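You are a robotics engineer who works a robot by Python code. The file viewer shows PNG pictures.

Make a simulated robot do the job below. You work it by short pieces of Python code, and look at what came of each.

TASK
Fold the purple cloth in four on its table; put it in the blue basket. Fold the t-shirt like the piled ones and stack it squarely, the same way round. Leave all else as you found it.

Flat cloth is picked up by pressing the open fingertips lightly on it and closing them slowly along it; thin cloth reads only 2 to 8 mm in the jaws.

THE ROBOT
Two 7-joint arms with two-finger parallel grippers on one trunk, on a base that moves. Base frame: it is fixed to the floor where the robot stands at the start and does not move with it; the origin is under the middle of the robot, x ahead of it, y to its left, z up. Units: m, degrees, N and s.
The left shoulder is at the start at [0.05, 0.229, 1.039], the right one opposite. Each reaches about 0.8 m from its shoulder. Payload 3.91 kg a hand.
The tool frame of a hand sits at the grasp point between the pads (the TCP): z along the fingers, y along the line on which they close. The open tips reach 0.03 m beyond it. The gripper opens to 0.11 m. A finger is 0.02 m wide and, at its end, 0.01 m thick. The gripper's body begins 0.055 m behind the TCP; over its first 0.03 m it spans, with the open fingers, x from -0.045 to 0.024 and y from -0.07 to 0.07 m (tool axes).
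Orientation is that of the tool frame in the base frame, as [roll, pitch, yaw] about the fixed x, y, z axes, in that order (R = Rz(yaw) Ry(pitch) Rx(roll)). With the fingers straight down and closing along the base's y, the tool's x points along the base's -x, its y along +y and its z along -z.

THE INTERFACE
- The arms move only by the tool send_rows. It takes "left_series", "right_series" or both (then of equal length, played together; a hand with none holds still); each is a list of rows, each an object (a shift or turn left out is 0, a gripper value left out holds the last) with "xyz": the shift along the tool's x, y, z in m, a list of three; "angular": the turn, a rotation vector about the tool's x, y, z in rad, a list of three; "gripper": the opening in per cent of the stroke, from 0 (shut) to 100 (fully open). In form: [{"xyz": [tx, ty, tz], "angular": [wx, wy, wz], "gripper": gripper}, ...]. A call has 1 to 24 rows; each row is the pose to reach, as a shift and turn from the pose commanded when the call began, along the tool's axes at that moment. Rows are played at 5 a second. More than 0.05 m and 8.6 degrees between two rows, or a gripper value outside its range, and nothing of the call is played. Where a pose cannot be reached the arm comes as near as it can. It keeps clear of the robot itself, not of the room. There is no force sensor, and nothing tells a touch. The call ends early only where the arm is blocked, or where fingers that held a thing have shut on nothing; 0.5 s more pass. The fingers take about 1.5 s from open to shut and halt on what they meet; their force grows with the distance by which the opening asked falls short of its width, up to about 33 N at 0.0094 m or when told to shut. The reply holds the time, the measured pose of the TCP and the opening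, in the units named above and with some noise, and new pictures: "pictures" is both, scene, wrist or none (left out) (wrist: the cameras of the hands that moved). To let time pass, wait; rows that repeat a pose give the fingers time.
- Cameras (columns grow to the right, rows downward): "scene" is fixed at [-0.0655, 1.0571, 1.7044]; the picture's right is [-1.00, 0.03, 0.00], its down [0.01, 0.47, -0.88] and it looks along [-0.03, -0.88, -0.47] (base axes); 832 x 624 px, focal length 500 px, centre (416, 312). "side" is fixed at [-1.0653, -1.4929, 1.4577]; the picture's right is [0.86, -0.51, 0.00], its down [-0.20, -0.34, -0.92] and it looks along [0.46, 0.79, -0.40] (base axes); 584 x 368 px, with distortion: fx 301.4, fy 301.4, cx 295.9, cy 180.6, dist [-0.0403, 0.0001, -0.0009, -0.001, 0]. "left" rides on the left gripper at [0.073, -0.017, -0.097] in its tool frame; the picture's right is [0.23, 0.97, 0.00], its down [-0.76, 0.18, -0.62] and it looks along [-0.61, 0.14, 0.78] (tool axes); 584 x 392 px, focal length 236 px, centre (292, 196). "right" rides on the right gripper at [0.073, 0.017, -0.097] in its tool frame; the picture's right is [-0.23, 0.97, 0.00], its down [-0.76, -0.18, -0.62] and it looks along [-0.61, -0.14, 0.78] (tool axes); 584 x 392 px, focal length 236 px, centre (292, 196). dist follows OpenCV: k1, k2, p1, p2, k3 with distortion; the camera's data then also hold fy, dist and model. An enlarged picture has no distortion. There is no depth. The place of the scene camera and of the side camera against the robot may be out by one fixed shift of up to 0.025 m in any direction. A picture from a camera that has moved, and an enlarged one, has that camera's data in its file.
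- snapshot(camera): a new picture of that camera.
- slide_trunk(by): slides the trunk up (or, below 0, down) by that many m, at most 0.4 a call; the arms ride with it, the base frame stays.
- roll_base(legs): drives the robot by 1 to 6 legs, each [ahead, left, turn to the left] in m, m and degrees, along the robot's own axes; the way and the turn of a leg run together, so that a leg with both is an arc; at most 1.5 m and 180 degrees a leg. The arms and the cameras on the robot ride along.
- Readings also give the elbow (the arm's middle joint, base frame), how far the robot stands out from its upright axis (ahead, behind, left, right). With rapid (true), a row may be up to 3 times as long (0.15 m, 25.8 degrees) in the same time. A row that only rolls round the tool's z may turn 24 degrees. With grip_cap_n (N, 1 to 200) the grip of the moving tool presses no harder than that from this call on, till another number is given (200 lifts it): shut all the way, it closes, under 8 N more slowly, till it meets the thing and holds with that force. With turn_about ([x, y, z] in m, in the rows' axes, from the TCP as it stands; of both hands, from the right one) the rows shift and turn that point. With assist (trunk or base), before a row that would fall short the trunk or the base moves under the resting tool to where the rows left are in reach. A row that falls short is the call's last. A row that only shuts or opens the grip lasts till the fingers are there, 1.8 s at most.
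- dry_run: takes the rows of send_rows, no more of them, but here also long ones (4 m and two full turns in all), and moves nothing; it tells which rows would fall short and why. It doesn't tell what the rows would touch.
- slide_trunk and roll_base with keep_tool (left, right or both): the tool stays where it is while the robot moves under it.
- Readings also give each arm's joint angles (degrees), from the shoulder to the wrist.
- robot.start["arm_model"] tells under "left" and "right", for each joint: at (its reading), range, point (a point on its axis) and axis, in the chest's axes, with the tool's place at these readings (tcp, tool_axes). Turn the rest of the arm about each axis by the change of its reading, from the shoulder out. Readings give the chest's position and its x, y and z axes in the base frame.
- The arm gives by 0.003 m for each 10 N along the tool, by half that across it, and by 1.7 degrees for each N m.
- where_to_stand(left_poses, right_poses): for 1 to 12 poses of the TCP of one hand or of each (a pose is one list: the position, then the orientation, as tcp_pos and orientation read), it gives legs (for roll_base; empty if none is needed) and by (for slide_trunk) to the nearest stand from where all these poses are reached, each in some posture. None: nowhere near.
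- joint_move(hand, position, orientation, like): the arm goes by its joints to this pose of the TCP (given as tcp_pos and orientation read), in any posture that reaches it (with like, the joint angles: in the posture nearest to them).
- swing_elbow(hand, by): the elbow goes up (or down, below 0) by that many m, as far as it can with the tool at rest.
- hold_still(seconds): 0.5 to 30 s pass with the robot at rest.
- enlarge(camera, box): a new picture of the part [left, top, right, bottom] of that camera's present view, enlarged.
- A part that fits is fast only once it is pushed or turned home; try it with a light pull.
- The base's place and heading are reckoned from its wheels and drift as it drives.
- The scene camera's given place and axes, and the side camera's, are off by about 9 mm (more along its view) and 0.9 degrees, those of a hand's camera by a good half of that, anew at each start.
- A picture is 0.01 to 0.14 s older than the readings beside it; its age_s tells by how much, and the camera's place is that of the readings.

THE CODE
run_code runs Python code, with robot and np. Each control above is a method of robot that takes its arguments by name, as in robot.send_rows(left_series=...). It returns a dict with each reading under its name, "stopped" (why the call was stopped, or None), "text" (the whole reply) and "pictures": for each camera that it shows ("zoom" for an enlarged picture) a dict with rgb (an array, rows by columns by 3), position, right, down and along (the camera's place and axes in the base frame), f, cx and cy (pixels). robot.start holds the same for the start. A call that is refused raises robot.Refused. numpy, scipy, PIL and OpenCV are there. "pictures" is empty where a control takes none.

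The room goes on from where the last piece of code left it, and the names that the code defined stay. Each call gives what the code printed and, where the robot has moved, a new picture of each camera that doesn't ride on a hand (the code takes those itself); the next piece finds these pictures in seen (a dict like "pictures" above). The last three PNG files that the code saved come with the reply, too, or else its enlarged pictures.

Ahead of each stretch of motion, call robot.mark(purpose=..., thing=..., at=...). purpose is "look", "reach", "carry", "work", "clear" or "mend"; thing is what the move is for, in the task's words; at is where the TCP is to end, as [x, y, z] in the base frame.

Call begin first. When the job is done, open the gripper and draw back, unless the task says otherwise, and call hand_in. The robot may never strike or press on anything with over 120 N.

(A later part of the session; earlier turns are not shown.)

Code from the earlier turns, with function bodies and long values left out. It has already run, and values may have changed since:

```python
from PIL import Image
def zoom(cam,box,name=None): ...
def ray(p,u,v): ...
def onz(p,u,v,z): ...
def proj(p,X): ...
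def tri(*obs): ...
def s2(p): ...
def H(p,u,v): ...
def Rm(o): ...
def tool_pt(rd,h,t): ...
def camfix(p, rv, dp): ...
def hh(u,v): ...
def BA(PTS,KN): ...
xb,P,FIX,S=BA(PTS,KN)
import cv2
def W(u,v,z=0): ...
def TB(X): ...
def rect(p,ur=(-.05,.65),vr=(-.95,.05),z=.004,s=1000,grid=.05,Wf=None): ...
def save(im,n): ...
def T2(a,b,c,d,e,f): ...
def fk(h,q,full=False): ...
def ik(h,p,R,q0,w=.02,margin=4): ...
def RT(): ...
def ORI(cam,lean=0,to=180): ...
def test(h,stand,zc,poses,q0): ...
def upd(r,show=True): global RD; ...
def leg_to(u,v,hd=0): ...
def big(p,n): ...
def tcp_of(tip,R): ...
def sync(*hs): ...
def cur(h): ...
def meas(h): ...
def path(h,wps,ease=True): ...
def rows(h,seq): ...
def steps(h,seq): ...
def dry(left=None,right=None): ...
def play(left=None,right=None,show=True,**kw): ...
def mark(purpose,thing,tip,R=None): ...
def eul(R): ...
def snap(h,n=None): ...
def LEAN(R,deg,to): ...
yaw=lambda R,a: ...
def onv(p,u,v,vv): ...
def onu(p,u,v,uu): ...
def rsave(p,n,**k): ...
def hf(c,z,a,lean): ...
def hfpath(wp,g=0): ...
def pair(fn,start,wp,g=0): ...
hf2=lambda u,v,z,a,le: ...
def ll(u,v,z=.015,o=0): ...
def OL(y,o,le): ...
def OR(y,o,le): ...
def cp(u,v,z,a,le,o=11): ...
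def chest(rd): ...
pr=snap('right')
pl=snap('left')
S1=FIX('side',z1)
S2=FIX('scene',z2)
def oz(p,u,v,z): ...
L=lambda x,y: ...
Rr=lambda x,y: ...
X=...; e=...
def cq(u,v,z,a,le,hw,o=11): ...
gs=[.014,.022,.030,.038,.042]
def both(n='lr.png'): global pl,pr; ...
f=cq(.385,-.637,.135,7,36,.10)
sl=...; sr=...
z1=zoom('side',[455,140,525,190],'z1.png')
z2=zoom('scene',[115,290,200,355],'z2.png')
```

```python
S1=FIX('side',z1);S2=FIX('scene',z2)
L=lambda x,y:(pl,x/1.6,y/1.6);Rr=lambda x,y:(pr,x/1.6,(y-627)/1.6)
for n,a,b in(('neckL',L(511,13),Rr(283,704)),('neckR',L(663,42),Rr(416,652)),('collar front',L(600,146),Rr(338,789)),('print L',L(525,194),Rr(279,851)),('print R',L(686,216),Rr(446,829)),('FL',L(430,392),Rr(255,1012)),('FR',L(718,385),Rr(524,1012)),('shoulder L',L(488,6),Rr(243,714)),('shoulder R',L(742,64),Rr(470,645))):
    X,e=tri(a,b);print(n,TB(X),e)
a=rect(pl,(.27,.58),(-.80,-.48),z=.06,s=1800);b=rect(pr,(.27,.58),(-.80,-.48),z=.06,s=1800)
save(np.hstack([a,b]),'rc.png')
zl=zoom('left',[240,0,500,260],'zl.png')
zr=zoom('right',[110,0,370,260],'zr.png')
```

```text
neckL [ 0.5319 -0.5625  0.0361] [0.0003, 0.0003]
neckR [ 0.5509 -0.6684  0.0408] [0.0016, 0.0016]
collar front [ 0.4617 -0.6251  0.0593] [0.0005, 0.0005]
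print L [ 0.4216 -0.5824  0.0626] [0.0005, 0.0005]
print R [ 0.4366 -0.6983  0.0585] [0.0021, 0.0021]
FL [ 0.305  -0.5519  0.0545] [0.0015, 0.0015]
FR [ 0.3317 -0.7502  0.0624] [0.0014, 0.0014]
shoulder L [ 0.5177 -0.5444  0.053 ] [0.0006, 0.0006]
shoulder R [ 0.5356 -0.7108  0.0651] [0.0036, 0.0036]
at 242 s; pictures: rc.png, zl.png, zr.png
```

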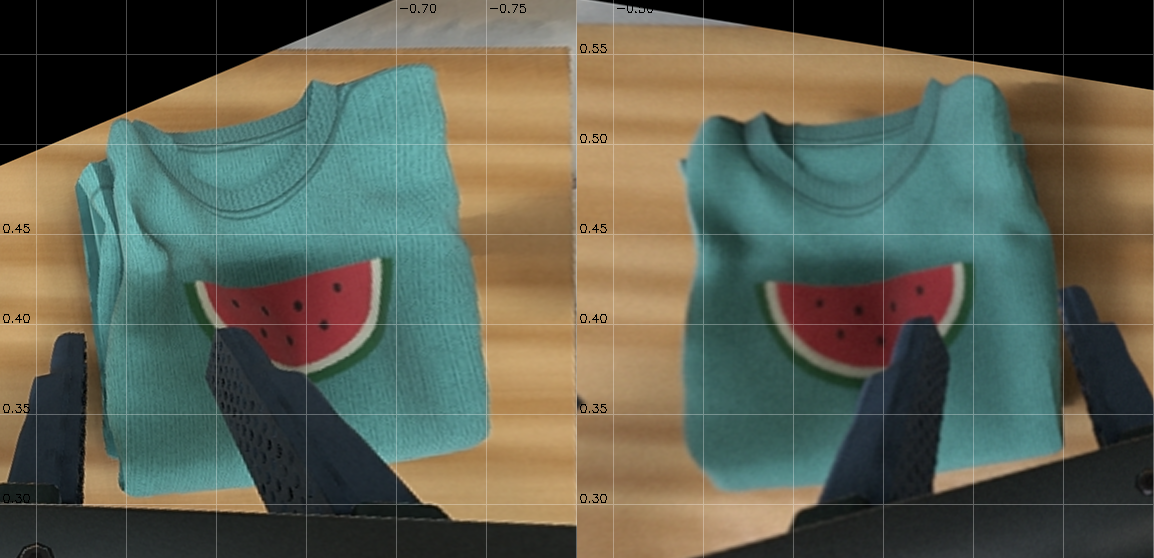

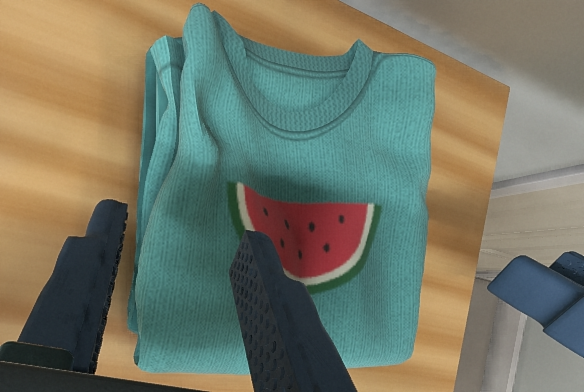

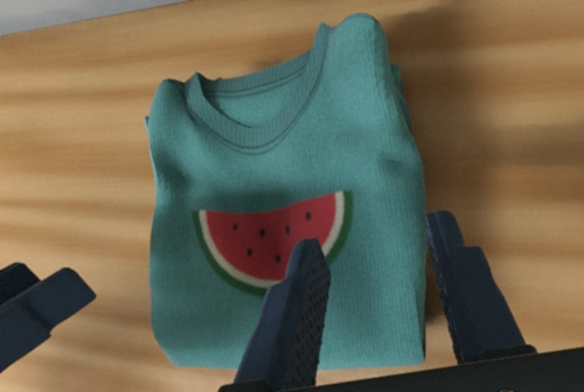

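```python
for x,y in((150,152),(200,140),(245,133),(270,128),(290,135)):
    print('left ridge',[np.round(onv(S1,x,y,vv),3) for vv in(-.55,-.565)])
for x,y in((400,180),(440,178),(475,168)):
    print('right ridge',[np.round(onv(S1,x,y,vv),3) for vv in(-.70,-.72)])
for x,y in((130,340),(230,322),(300,313),(250,148)):
    print('scene',[np.round(onv(S2,x,y,vv),3) for vv in((-.55,-.565) if y>200 else(-.70,-.72))])
# dense stereo from the two hand cameras by plane sweep
zs=np.arange(.03,.105,.002);ur=(.29,.56);vr=(-.77,-.52)
best=None;C=[]
for zz in zs:
    a=rect(pl,ur,vr,z=zz,s=1000,grid=0).astype('f4');b=rect(pr,ur,vr,z=zz,s=1000,grid=0).astype('f4')
    a=cv2.GaussianBlur(a.mean(2),(0,0),1.5);b=cv2.GaussianBlur(b.mean(2),(0,0),1.0)
    G=lambda x:cv2.GaussianBlur(x,(0,0),9)
    ma,mb=G(a),G(b);C.append((G(a*b)-ma*mb)/np.sqrt((G(a*a)-ma**2+1)*(G(b*b)-mb**2+1)))
C=np.array(C);H=zs[C.argmax(0)];Q=C.max(0)
print(np.round(np.where(Q>.75,H,np.nan)[10::20,10::20]*1000))
z1=zoom('side',[465,150,520,185],'z1.png')
z2=zoom('scene',[115,300,175,350],'z2.png')
```

```text
left ridge [array([ 0.326, -0.55 ,  0.072]), array([ 0.303, -0.565,  0.081])]
left ridge [array([ 0.39 , -0.55 ,  0.074]), array([ 0.366, -0.565,  0.082])]
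left ridge [array([ 0.449, -0.55 ,  0.072]), array([ 0.425, -0.565,  0.08 ])]
left ridge [array([ 0.483, -0.55 ,  0.072]), array([ 0.458, -0.565,  0.08 ])]
left ridge [array([ 0.514, -0.55 ,  0.061]), array([ 0.489, -0.565,  0.069])]
right ridge [array([ 0.423, -0.7  ,  0.083]), array([ 0.386, -0.72 ,  0.095])]
right ridge [array([ 0.478, -0.7  ,  0.076]), array([ 0.44 , -0.72 ,  0.088])]
right ridge [array([ 0.524, -0.7  ,  0.078]), array([ 0.485, -0.72 ,  0.09 ])]
scene [array([ 0.474, -0.55 ,  0.078]), array([ 0.486, -0.565,  0.069])]
scene [array([ 0.432, -0.55 ,  0.087]), array([ 0.443, -0.565,  0.078])]
scene [array([ 0.403, -0.55 ,  0.091]), array([ 0.414, -0.565,  0.083])]
scene [array([ 0.514, -0.7  ,  0.082]), array([ 0.528, -0.72 ,  0.071])]
[[nan nan nan nan nan 30. nan nan nan 52. 54. 52.]
 [nan nan nan nan nan 34. nan nan nan nan nan nan]
 [nan nan nan nan 36. 38. nan 50. nan nan nan nan]
 [nan nan 54. nan 42. 42. 48. 50. nan nan nan nan]
 [nan nan nan 52. 48. 46. 50. nan nan nan nan nan]
 [nan nan nan 56. 50. 50. 56. 58. 58. nan nan nan]
 [nan nan nan 62. 62. 58. 58. 58. 58. 58. nan nan]
 [nan nan nan 64. nan nan 54. nan 58. 58. nan nan]
 [nan nan 66. nan nan nan nan nan nan 60. nan 94.]
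 [nan nan 70. nan nan nan nan nan 84. 62. nan 94.]
 [nan nan 68. nan nan nan nan nan nan 64. nan nan]
 [nan nan 60. 54. nan nan nan nan nan nan nan nan]
 [nan nan 30. nan nan nan nan nan nan nan nan nan]
 [nan nan nan nan nan nan nan nan nan nan nan nan]]
at 242 s; pictures: z1.png, z2.png
```

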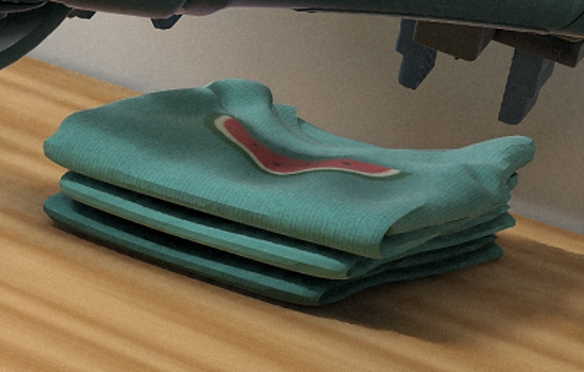

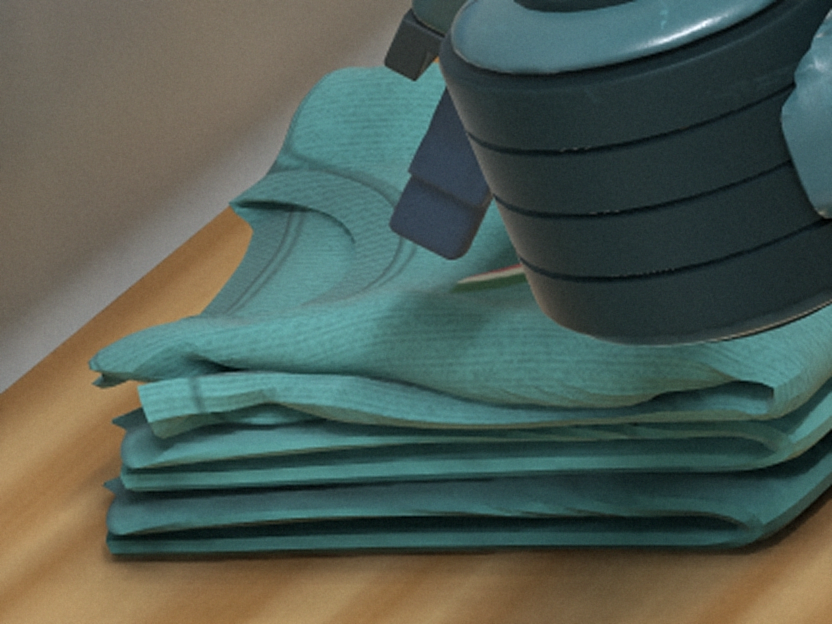

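```python
f=cq(.479,-.633,.045,7,40,.078,8)
mark('work','t-shirt',f[0][0],f[0][1])
sl,sr=pair(cq,(.385,-.637,.132,7,36,.10,11),[(4,.468,-.634,.108,7,40,.081,8),(2,.479,-.633,.075,7,40,.078,8),(3,.479,-.633,.045,7,40,.078,8)])
gs=np.interp(np.arange(1,10),[0,4,9],[.042,.013,.013])
sl=[(t,R,g) for (t,R,_),g in zip(sl,gs)];sr=[(t,R,g) for (t,R,_),g in zip(sr,gs)]
r=play(sl,sr)
z1=zoom('side',[465,150,520,185],'z1.png')
z2=zoom('scene',[115,290,200,355],'z2.png')
both()
```

```text
t 244.3 stopped None base [0.2383, -0.5219, -6.1] chest [0.2369, -0.5206, 1.0993]
  left tip [ 0.4692 -0.559   0.0584] ori [171.4, -41.5, 1.2] gap 0.0124 q [77.4, 8.9, -90.7, 56.5, -133.6, 53.0, 66.6]
  right tip [ 0.4881 -0.71    0.0552] ori [-172.3, -41.1, 1.0] gap 0.013 q [77.0, 20.8, -89.1, 56.0, -115.3, 41.2, 34.9]
    left meas-cmd mm [-0.2 -3.4 13.4] deg 1.6
    right meas-cmd mm [-0.4  0.4 10.2] deg 1.1
at 244 s; pictures: scene, side, z1.png, z2.png, lr.png
```

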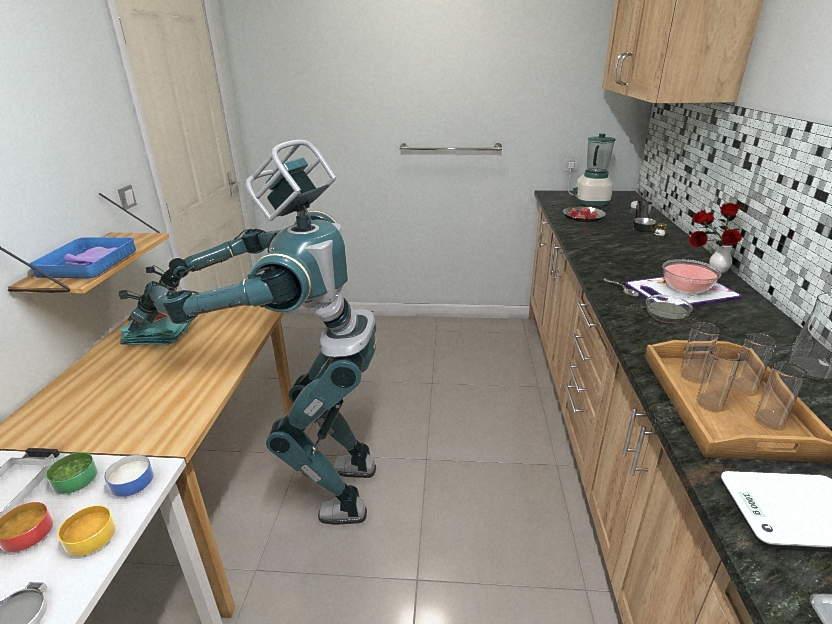

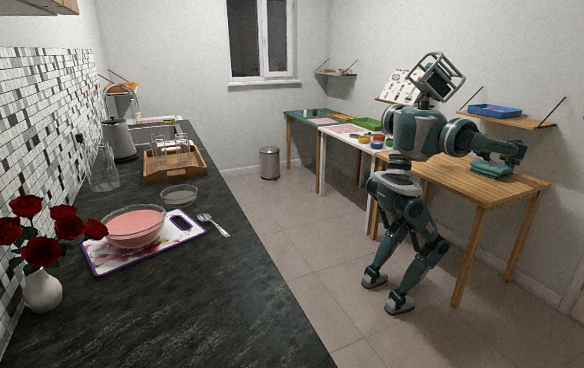

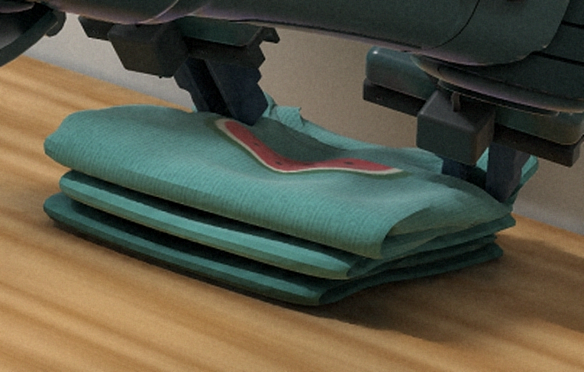

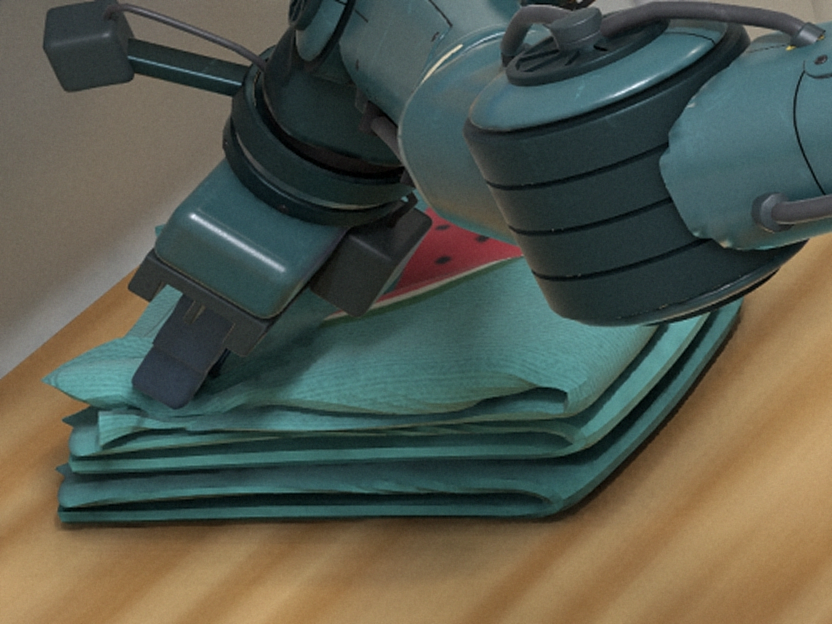

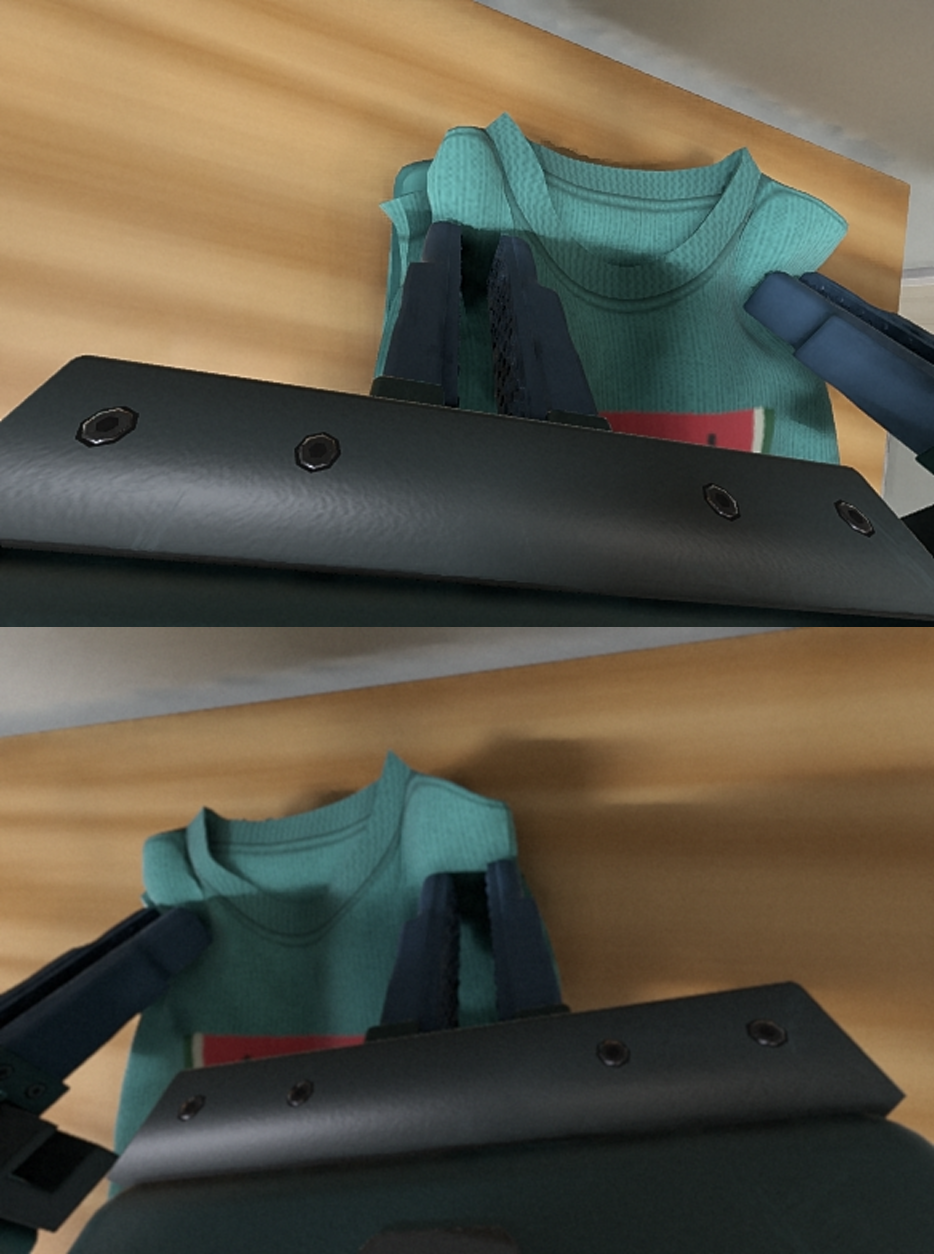

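```python
f=cq(.385,-.637,.132,7,38,.095,10)
mark('clear','t-shirt',f[0][0],f[0][1])
sl,sr=pair(cq,(.479,-.633,.045,7,40,.078,8),[(2,.476,-.633,.082,7,40,.079,8),(3,.425,-.635,.118,7,39,.088,9),(2,.385,-.637,.132,7,38,.095,10)],g=.013)
r=play(sl,sr)
z1=zoom('side',[465,150,520,185],'z1.png')
z2=zoom('scene',[115,300,175,350],'z2.png')
both()
```

```text
t 246.4 stopped None base [0.2384, -0.5219, -6.1] chest [0.2397, -0.5212, 1.0969]
  left tip [ 0.3723 -0.5455  0.1316] ori [169.4, -38.2, 1.1] gap 0.0126 q [84.5, 24.8, -88.6, 92.0, -130.0, 69.4, 77.4]
  right tip [ 0.3961 -0.731   0.1327] ori [-170.8, -38.3, 1.2] gap 0.0131 q [85.2, 39.3, -88.9, 90.4, -115.9, 54.7, 48.1]
    left meas-cmd mm [-1.1 -2.8 -0.4] deg 0.6
    right meas-cmd mm [-0.5  0.3  0.7] deg 0.8
at 246 s; pictures: scene, side, z1.png, z2.png, lr.png
```

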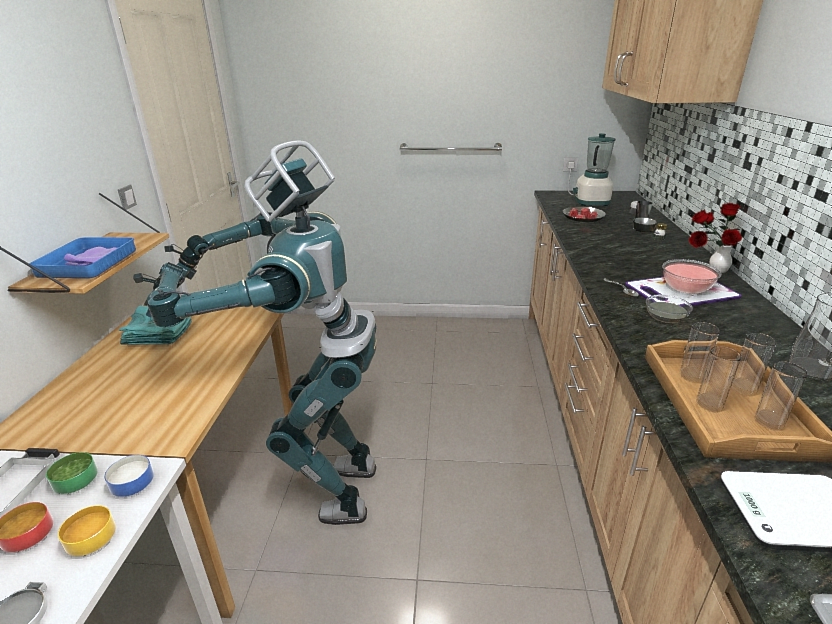

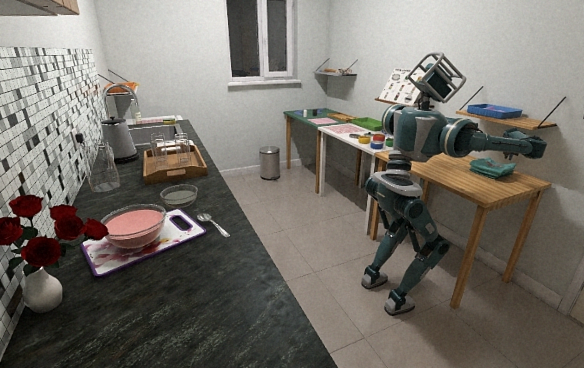

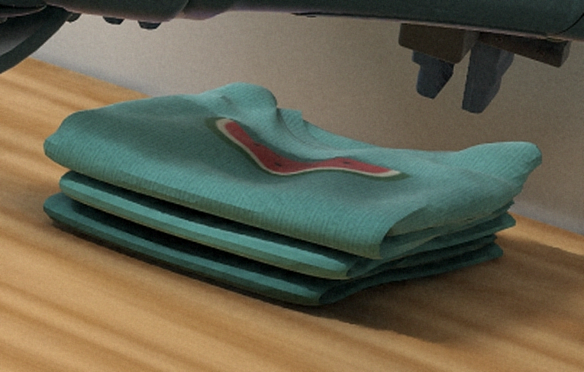

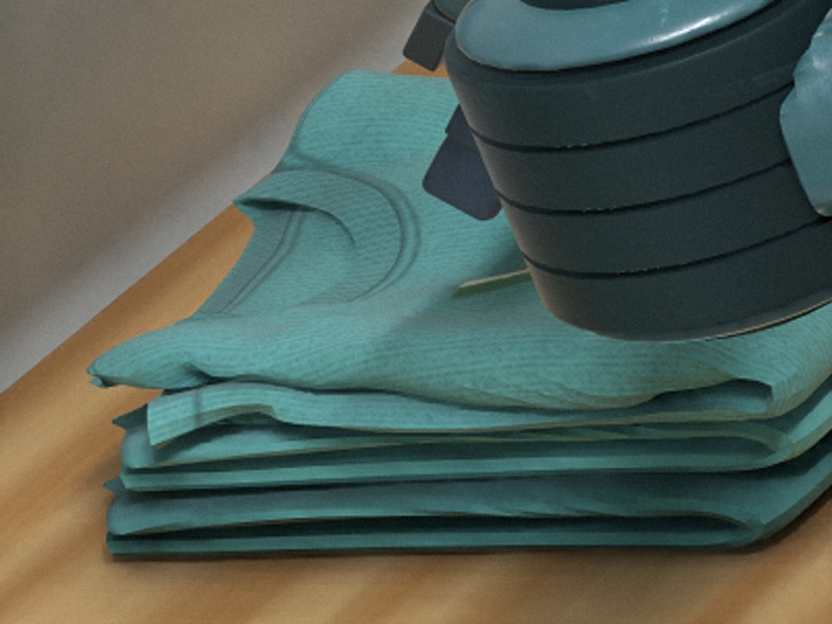

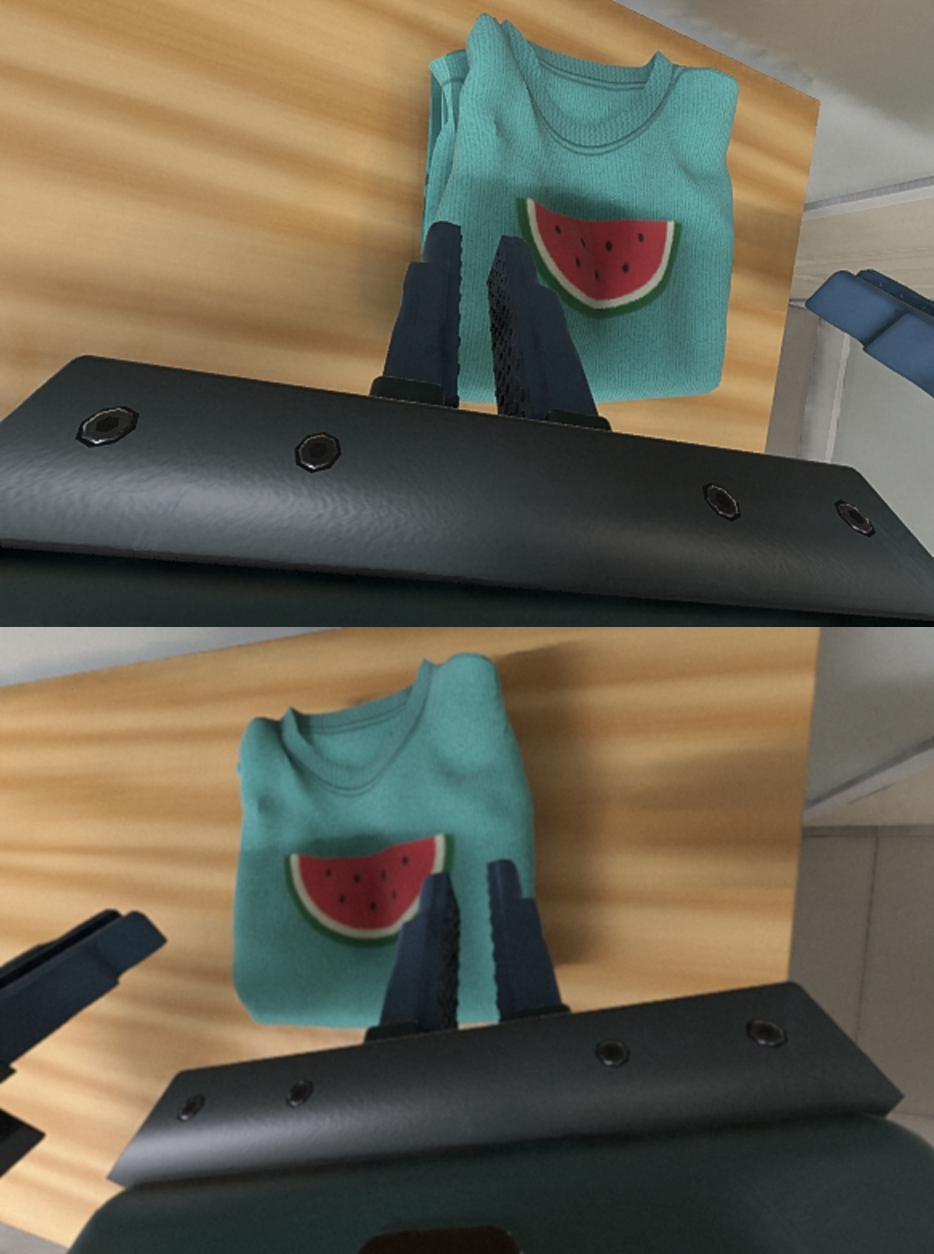

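```python
f=cq(.22,-.64,.19,5,38,.15,10)
sl,sr=pair(cq,(.385,-.637,.132,7,38,.095,10),[(3,.32,-.64,.15,6,38,.12,10),(4,.22,-.64,.19,5,38,.15,10)])
gs=np.linspace(.013,.11,8)[1:]
sl=[(t,R,g) for (t,R,_),g in zip(sl,gs)];sr=[(t,R,g) for (t,R,_),g in zip(sr,gs)]
d=robot.dry_run(left_series=rows('left',sl),right_series=rows('right',sr));print(d['text'][:400])
if 'every row is in reach' in d['text'].lower():
    mark('clear','t-shirt',f[0][0],f[0][1])
    r=play(sl,sr)
    z1=zoom('side',[450,90,560,190],'z1.png')
    z2=zoom('scene',[10,215,210,365],'z2.png')
    both()
```

```text
every row is in reach
t 248.4 stopped None base [0.2384, -0.5219, -6.1] chest [0.2397, -0.5211, 1.0971]
  left tip [ 0.2061 -0.4923  0.1882] ori [169.7, -38.2, -0.9] gap 0.1096 q [89.9, 43.5, -84.5, 133.5, -124.9, 86.0, 91.6]
  right tip [ 0.2321 -0.7885  0.1905] ori [-170.1, -38.1, -0.7] gap 0.11 q [90.6, 66.5, -85.0, 130.4, -114.3, 66.0, 60.4]
    left meas-cmd mm [-0.8 -1.7 -1.8] deg 0.3
    right meas-cmd mm [-1.   0.9  0.5] deg 0.2
at 248 s; pictures: scene, side, z1.png, z2.png, lr.png
```

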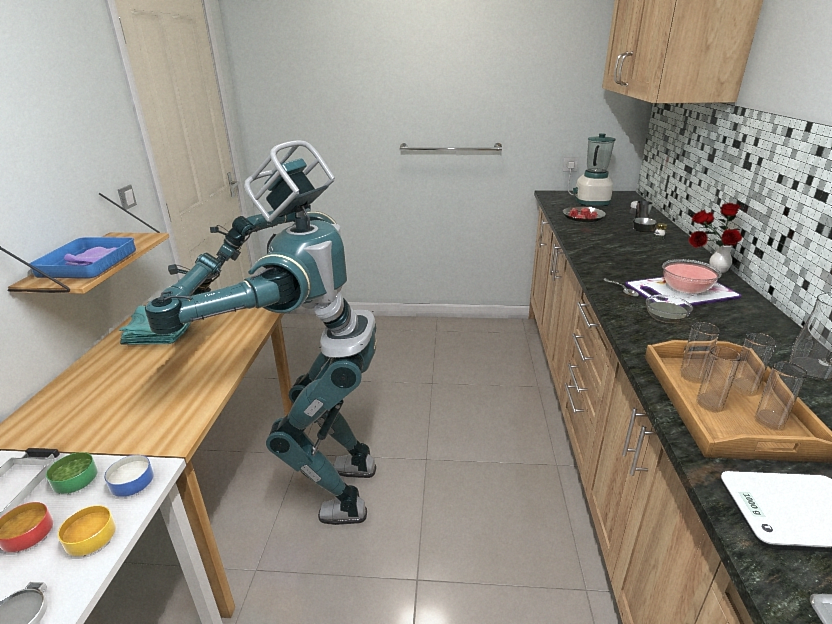

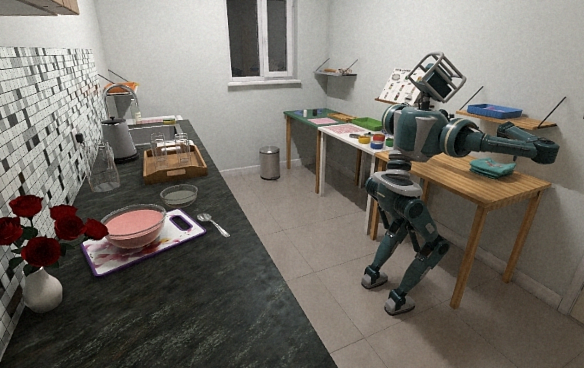

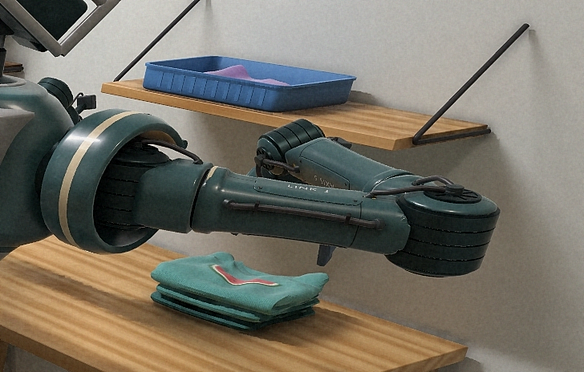

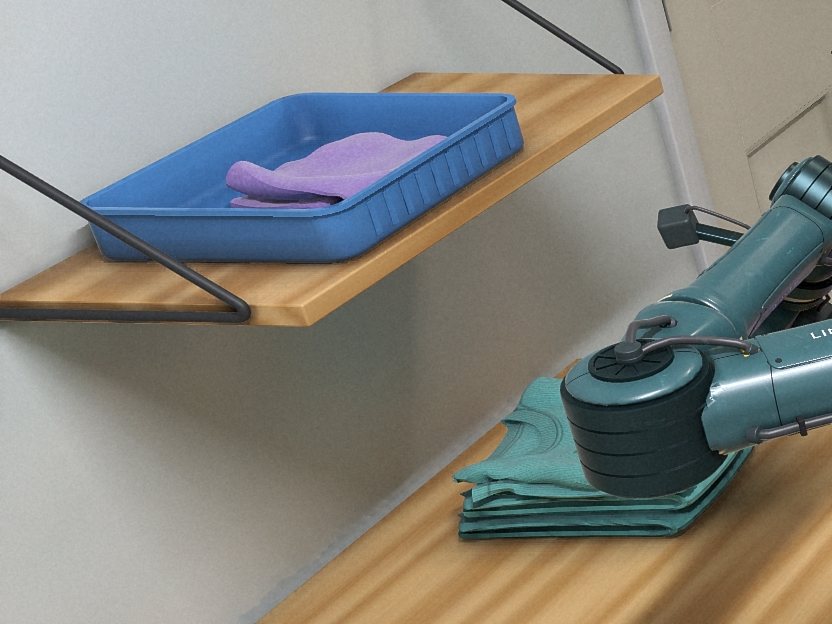

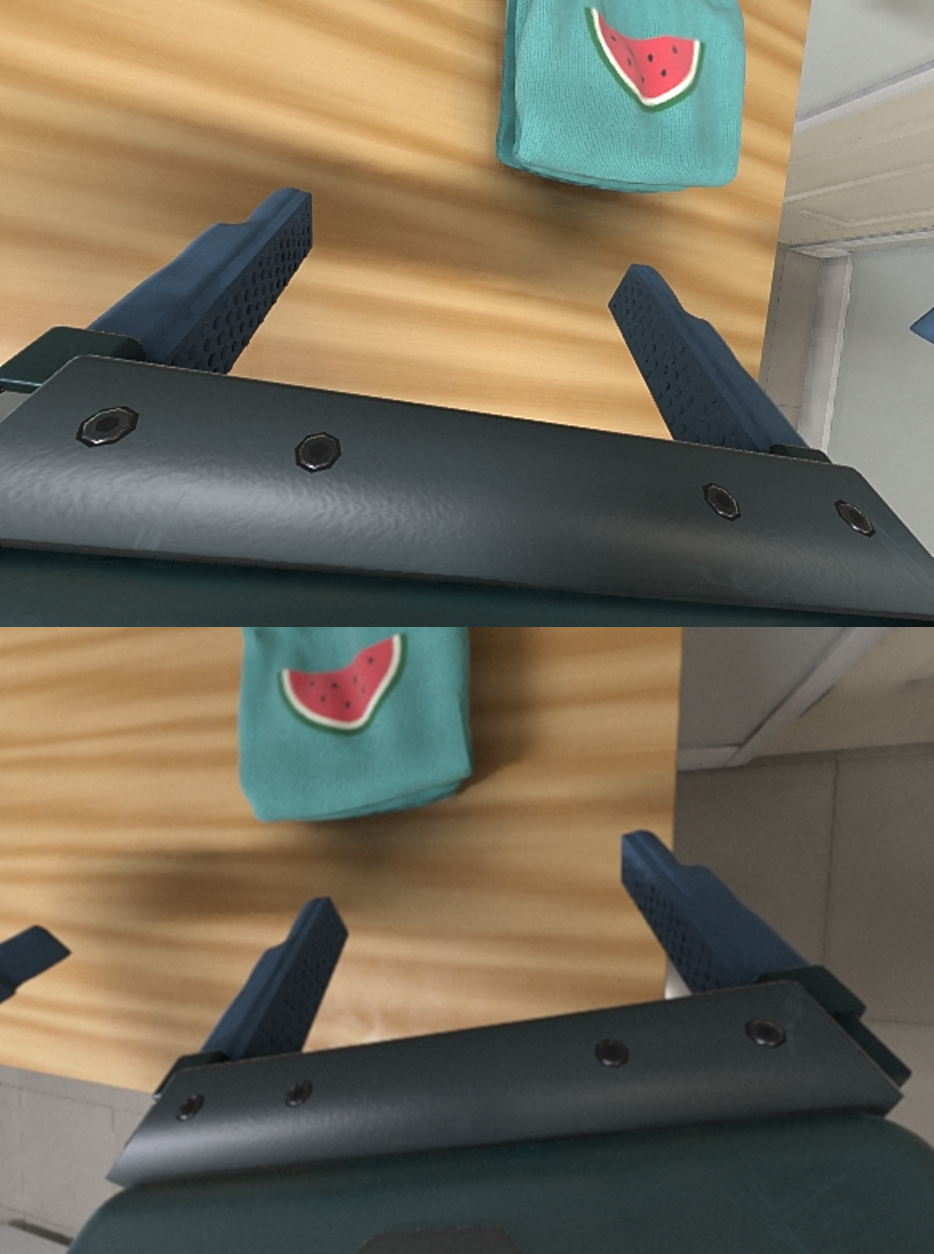

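```python
a=robot.start['pictures']['scene']['rgb'];b=seen['scene']['rgb']
Image.fromarray(np.hstack([a,b])).save('cmp.png')
a2=robot.start['pictures']['side']['rgb'];b2=seen['side']['rgb']
Image.fromarray(np.hstack([a2,b2])).save('cmp2.png')
d=np.abs(cv2.GaussianBlur(a,(0,0),1.2).astype(int)-cv2.GaussianBlur(b,(0,0),1.2).astype(int)).max(2)
Image.fromarray(np.clip(d*4,0,255).astype('u1')).save('d.png')
```

```text
at 248 s; pictures: cmp.png, cmp2.png, d.png
```

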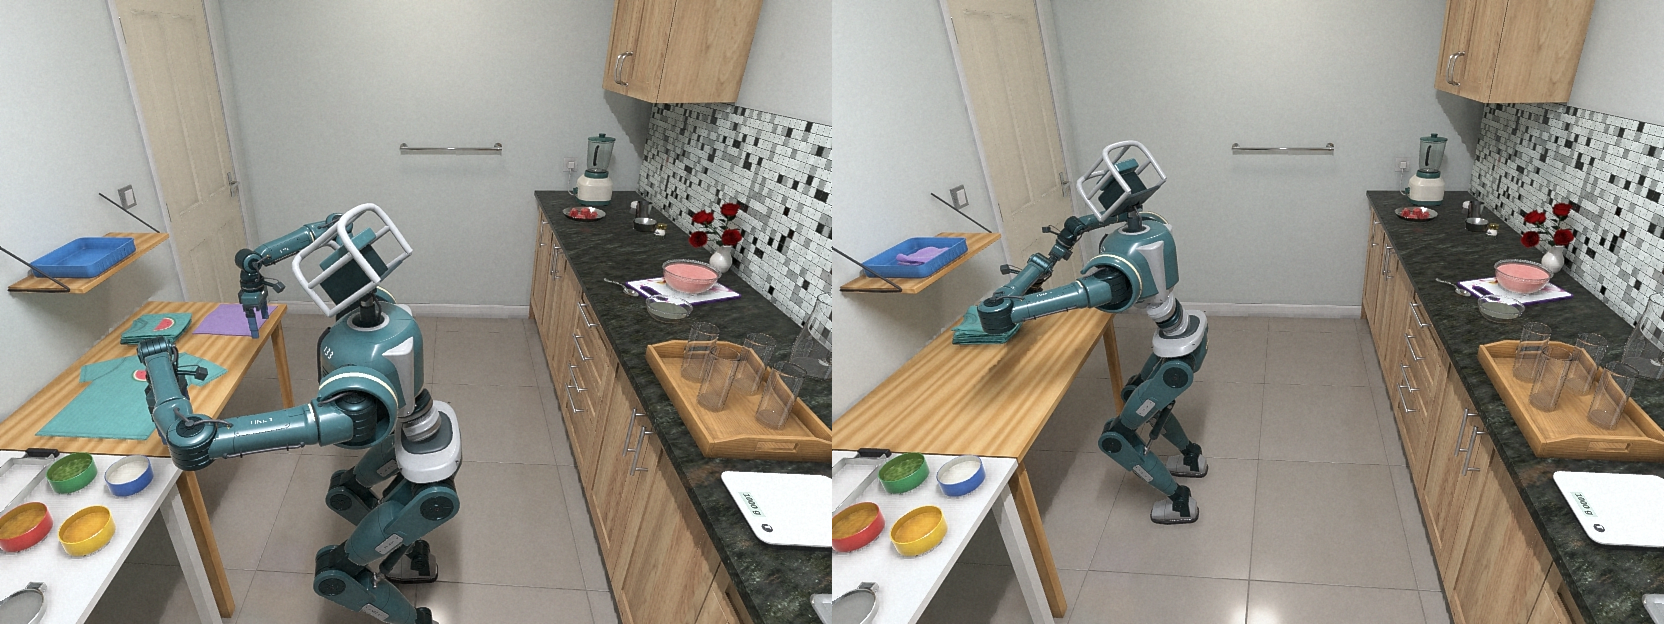

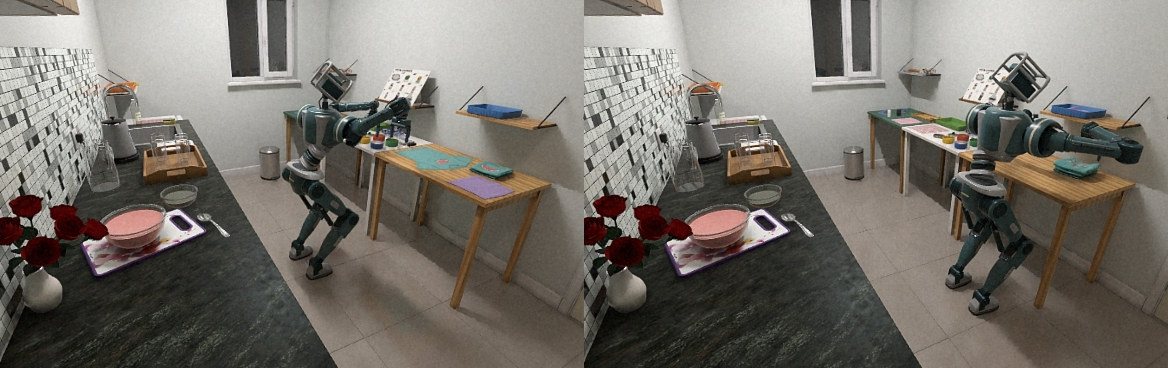

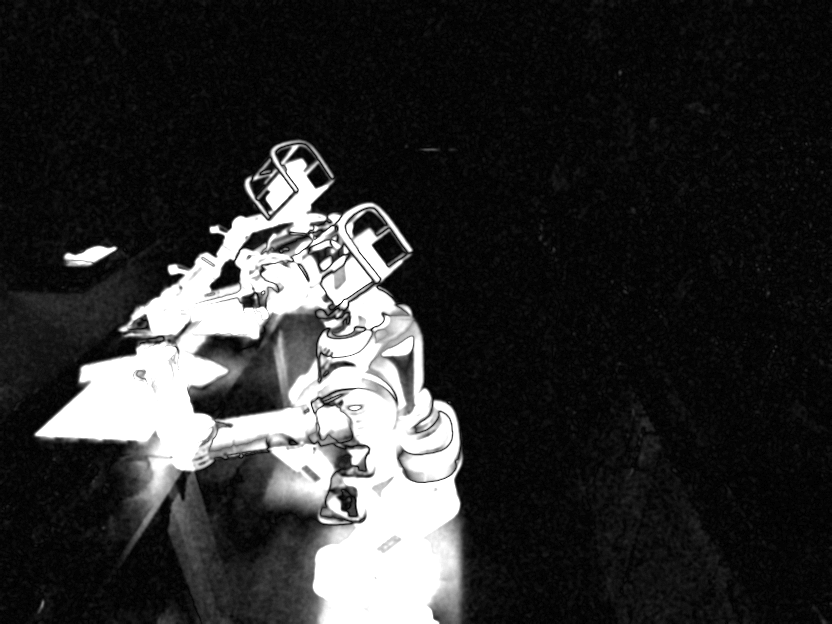

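Request:
hand_in()

```text
Handed in.
```

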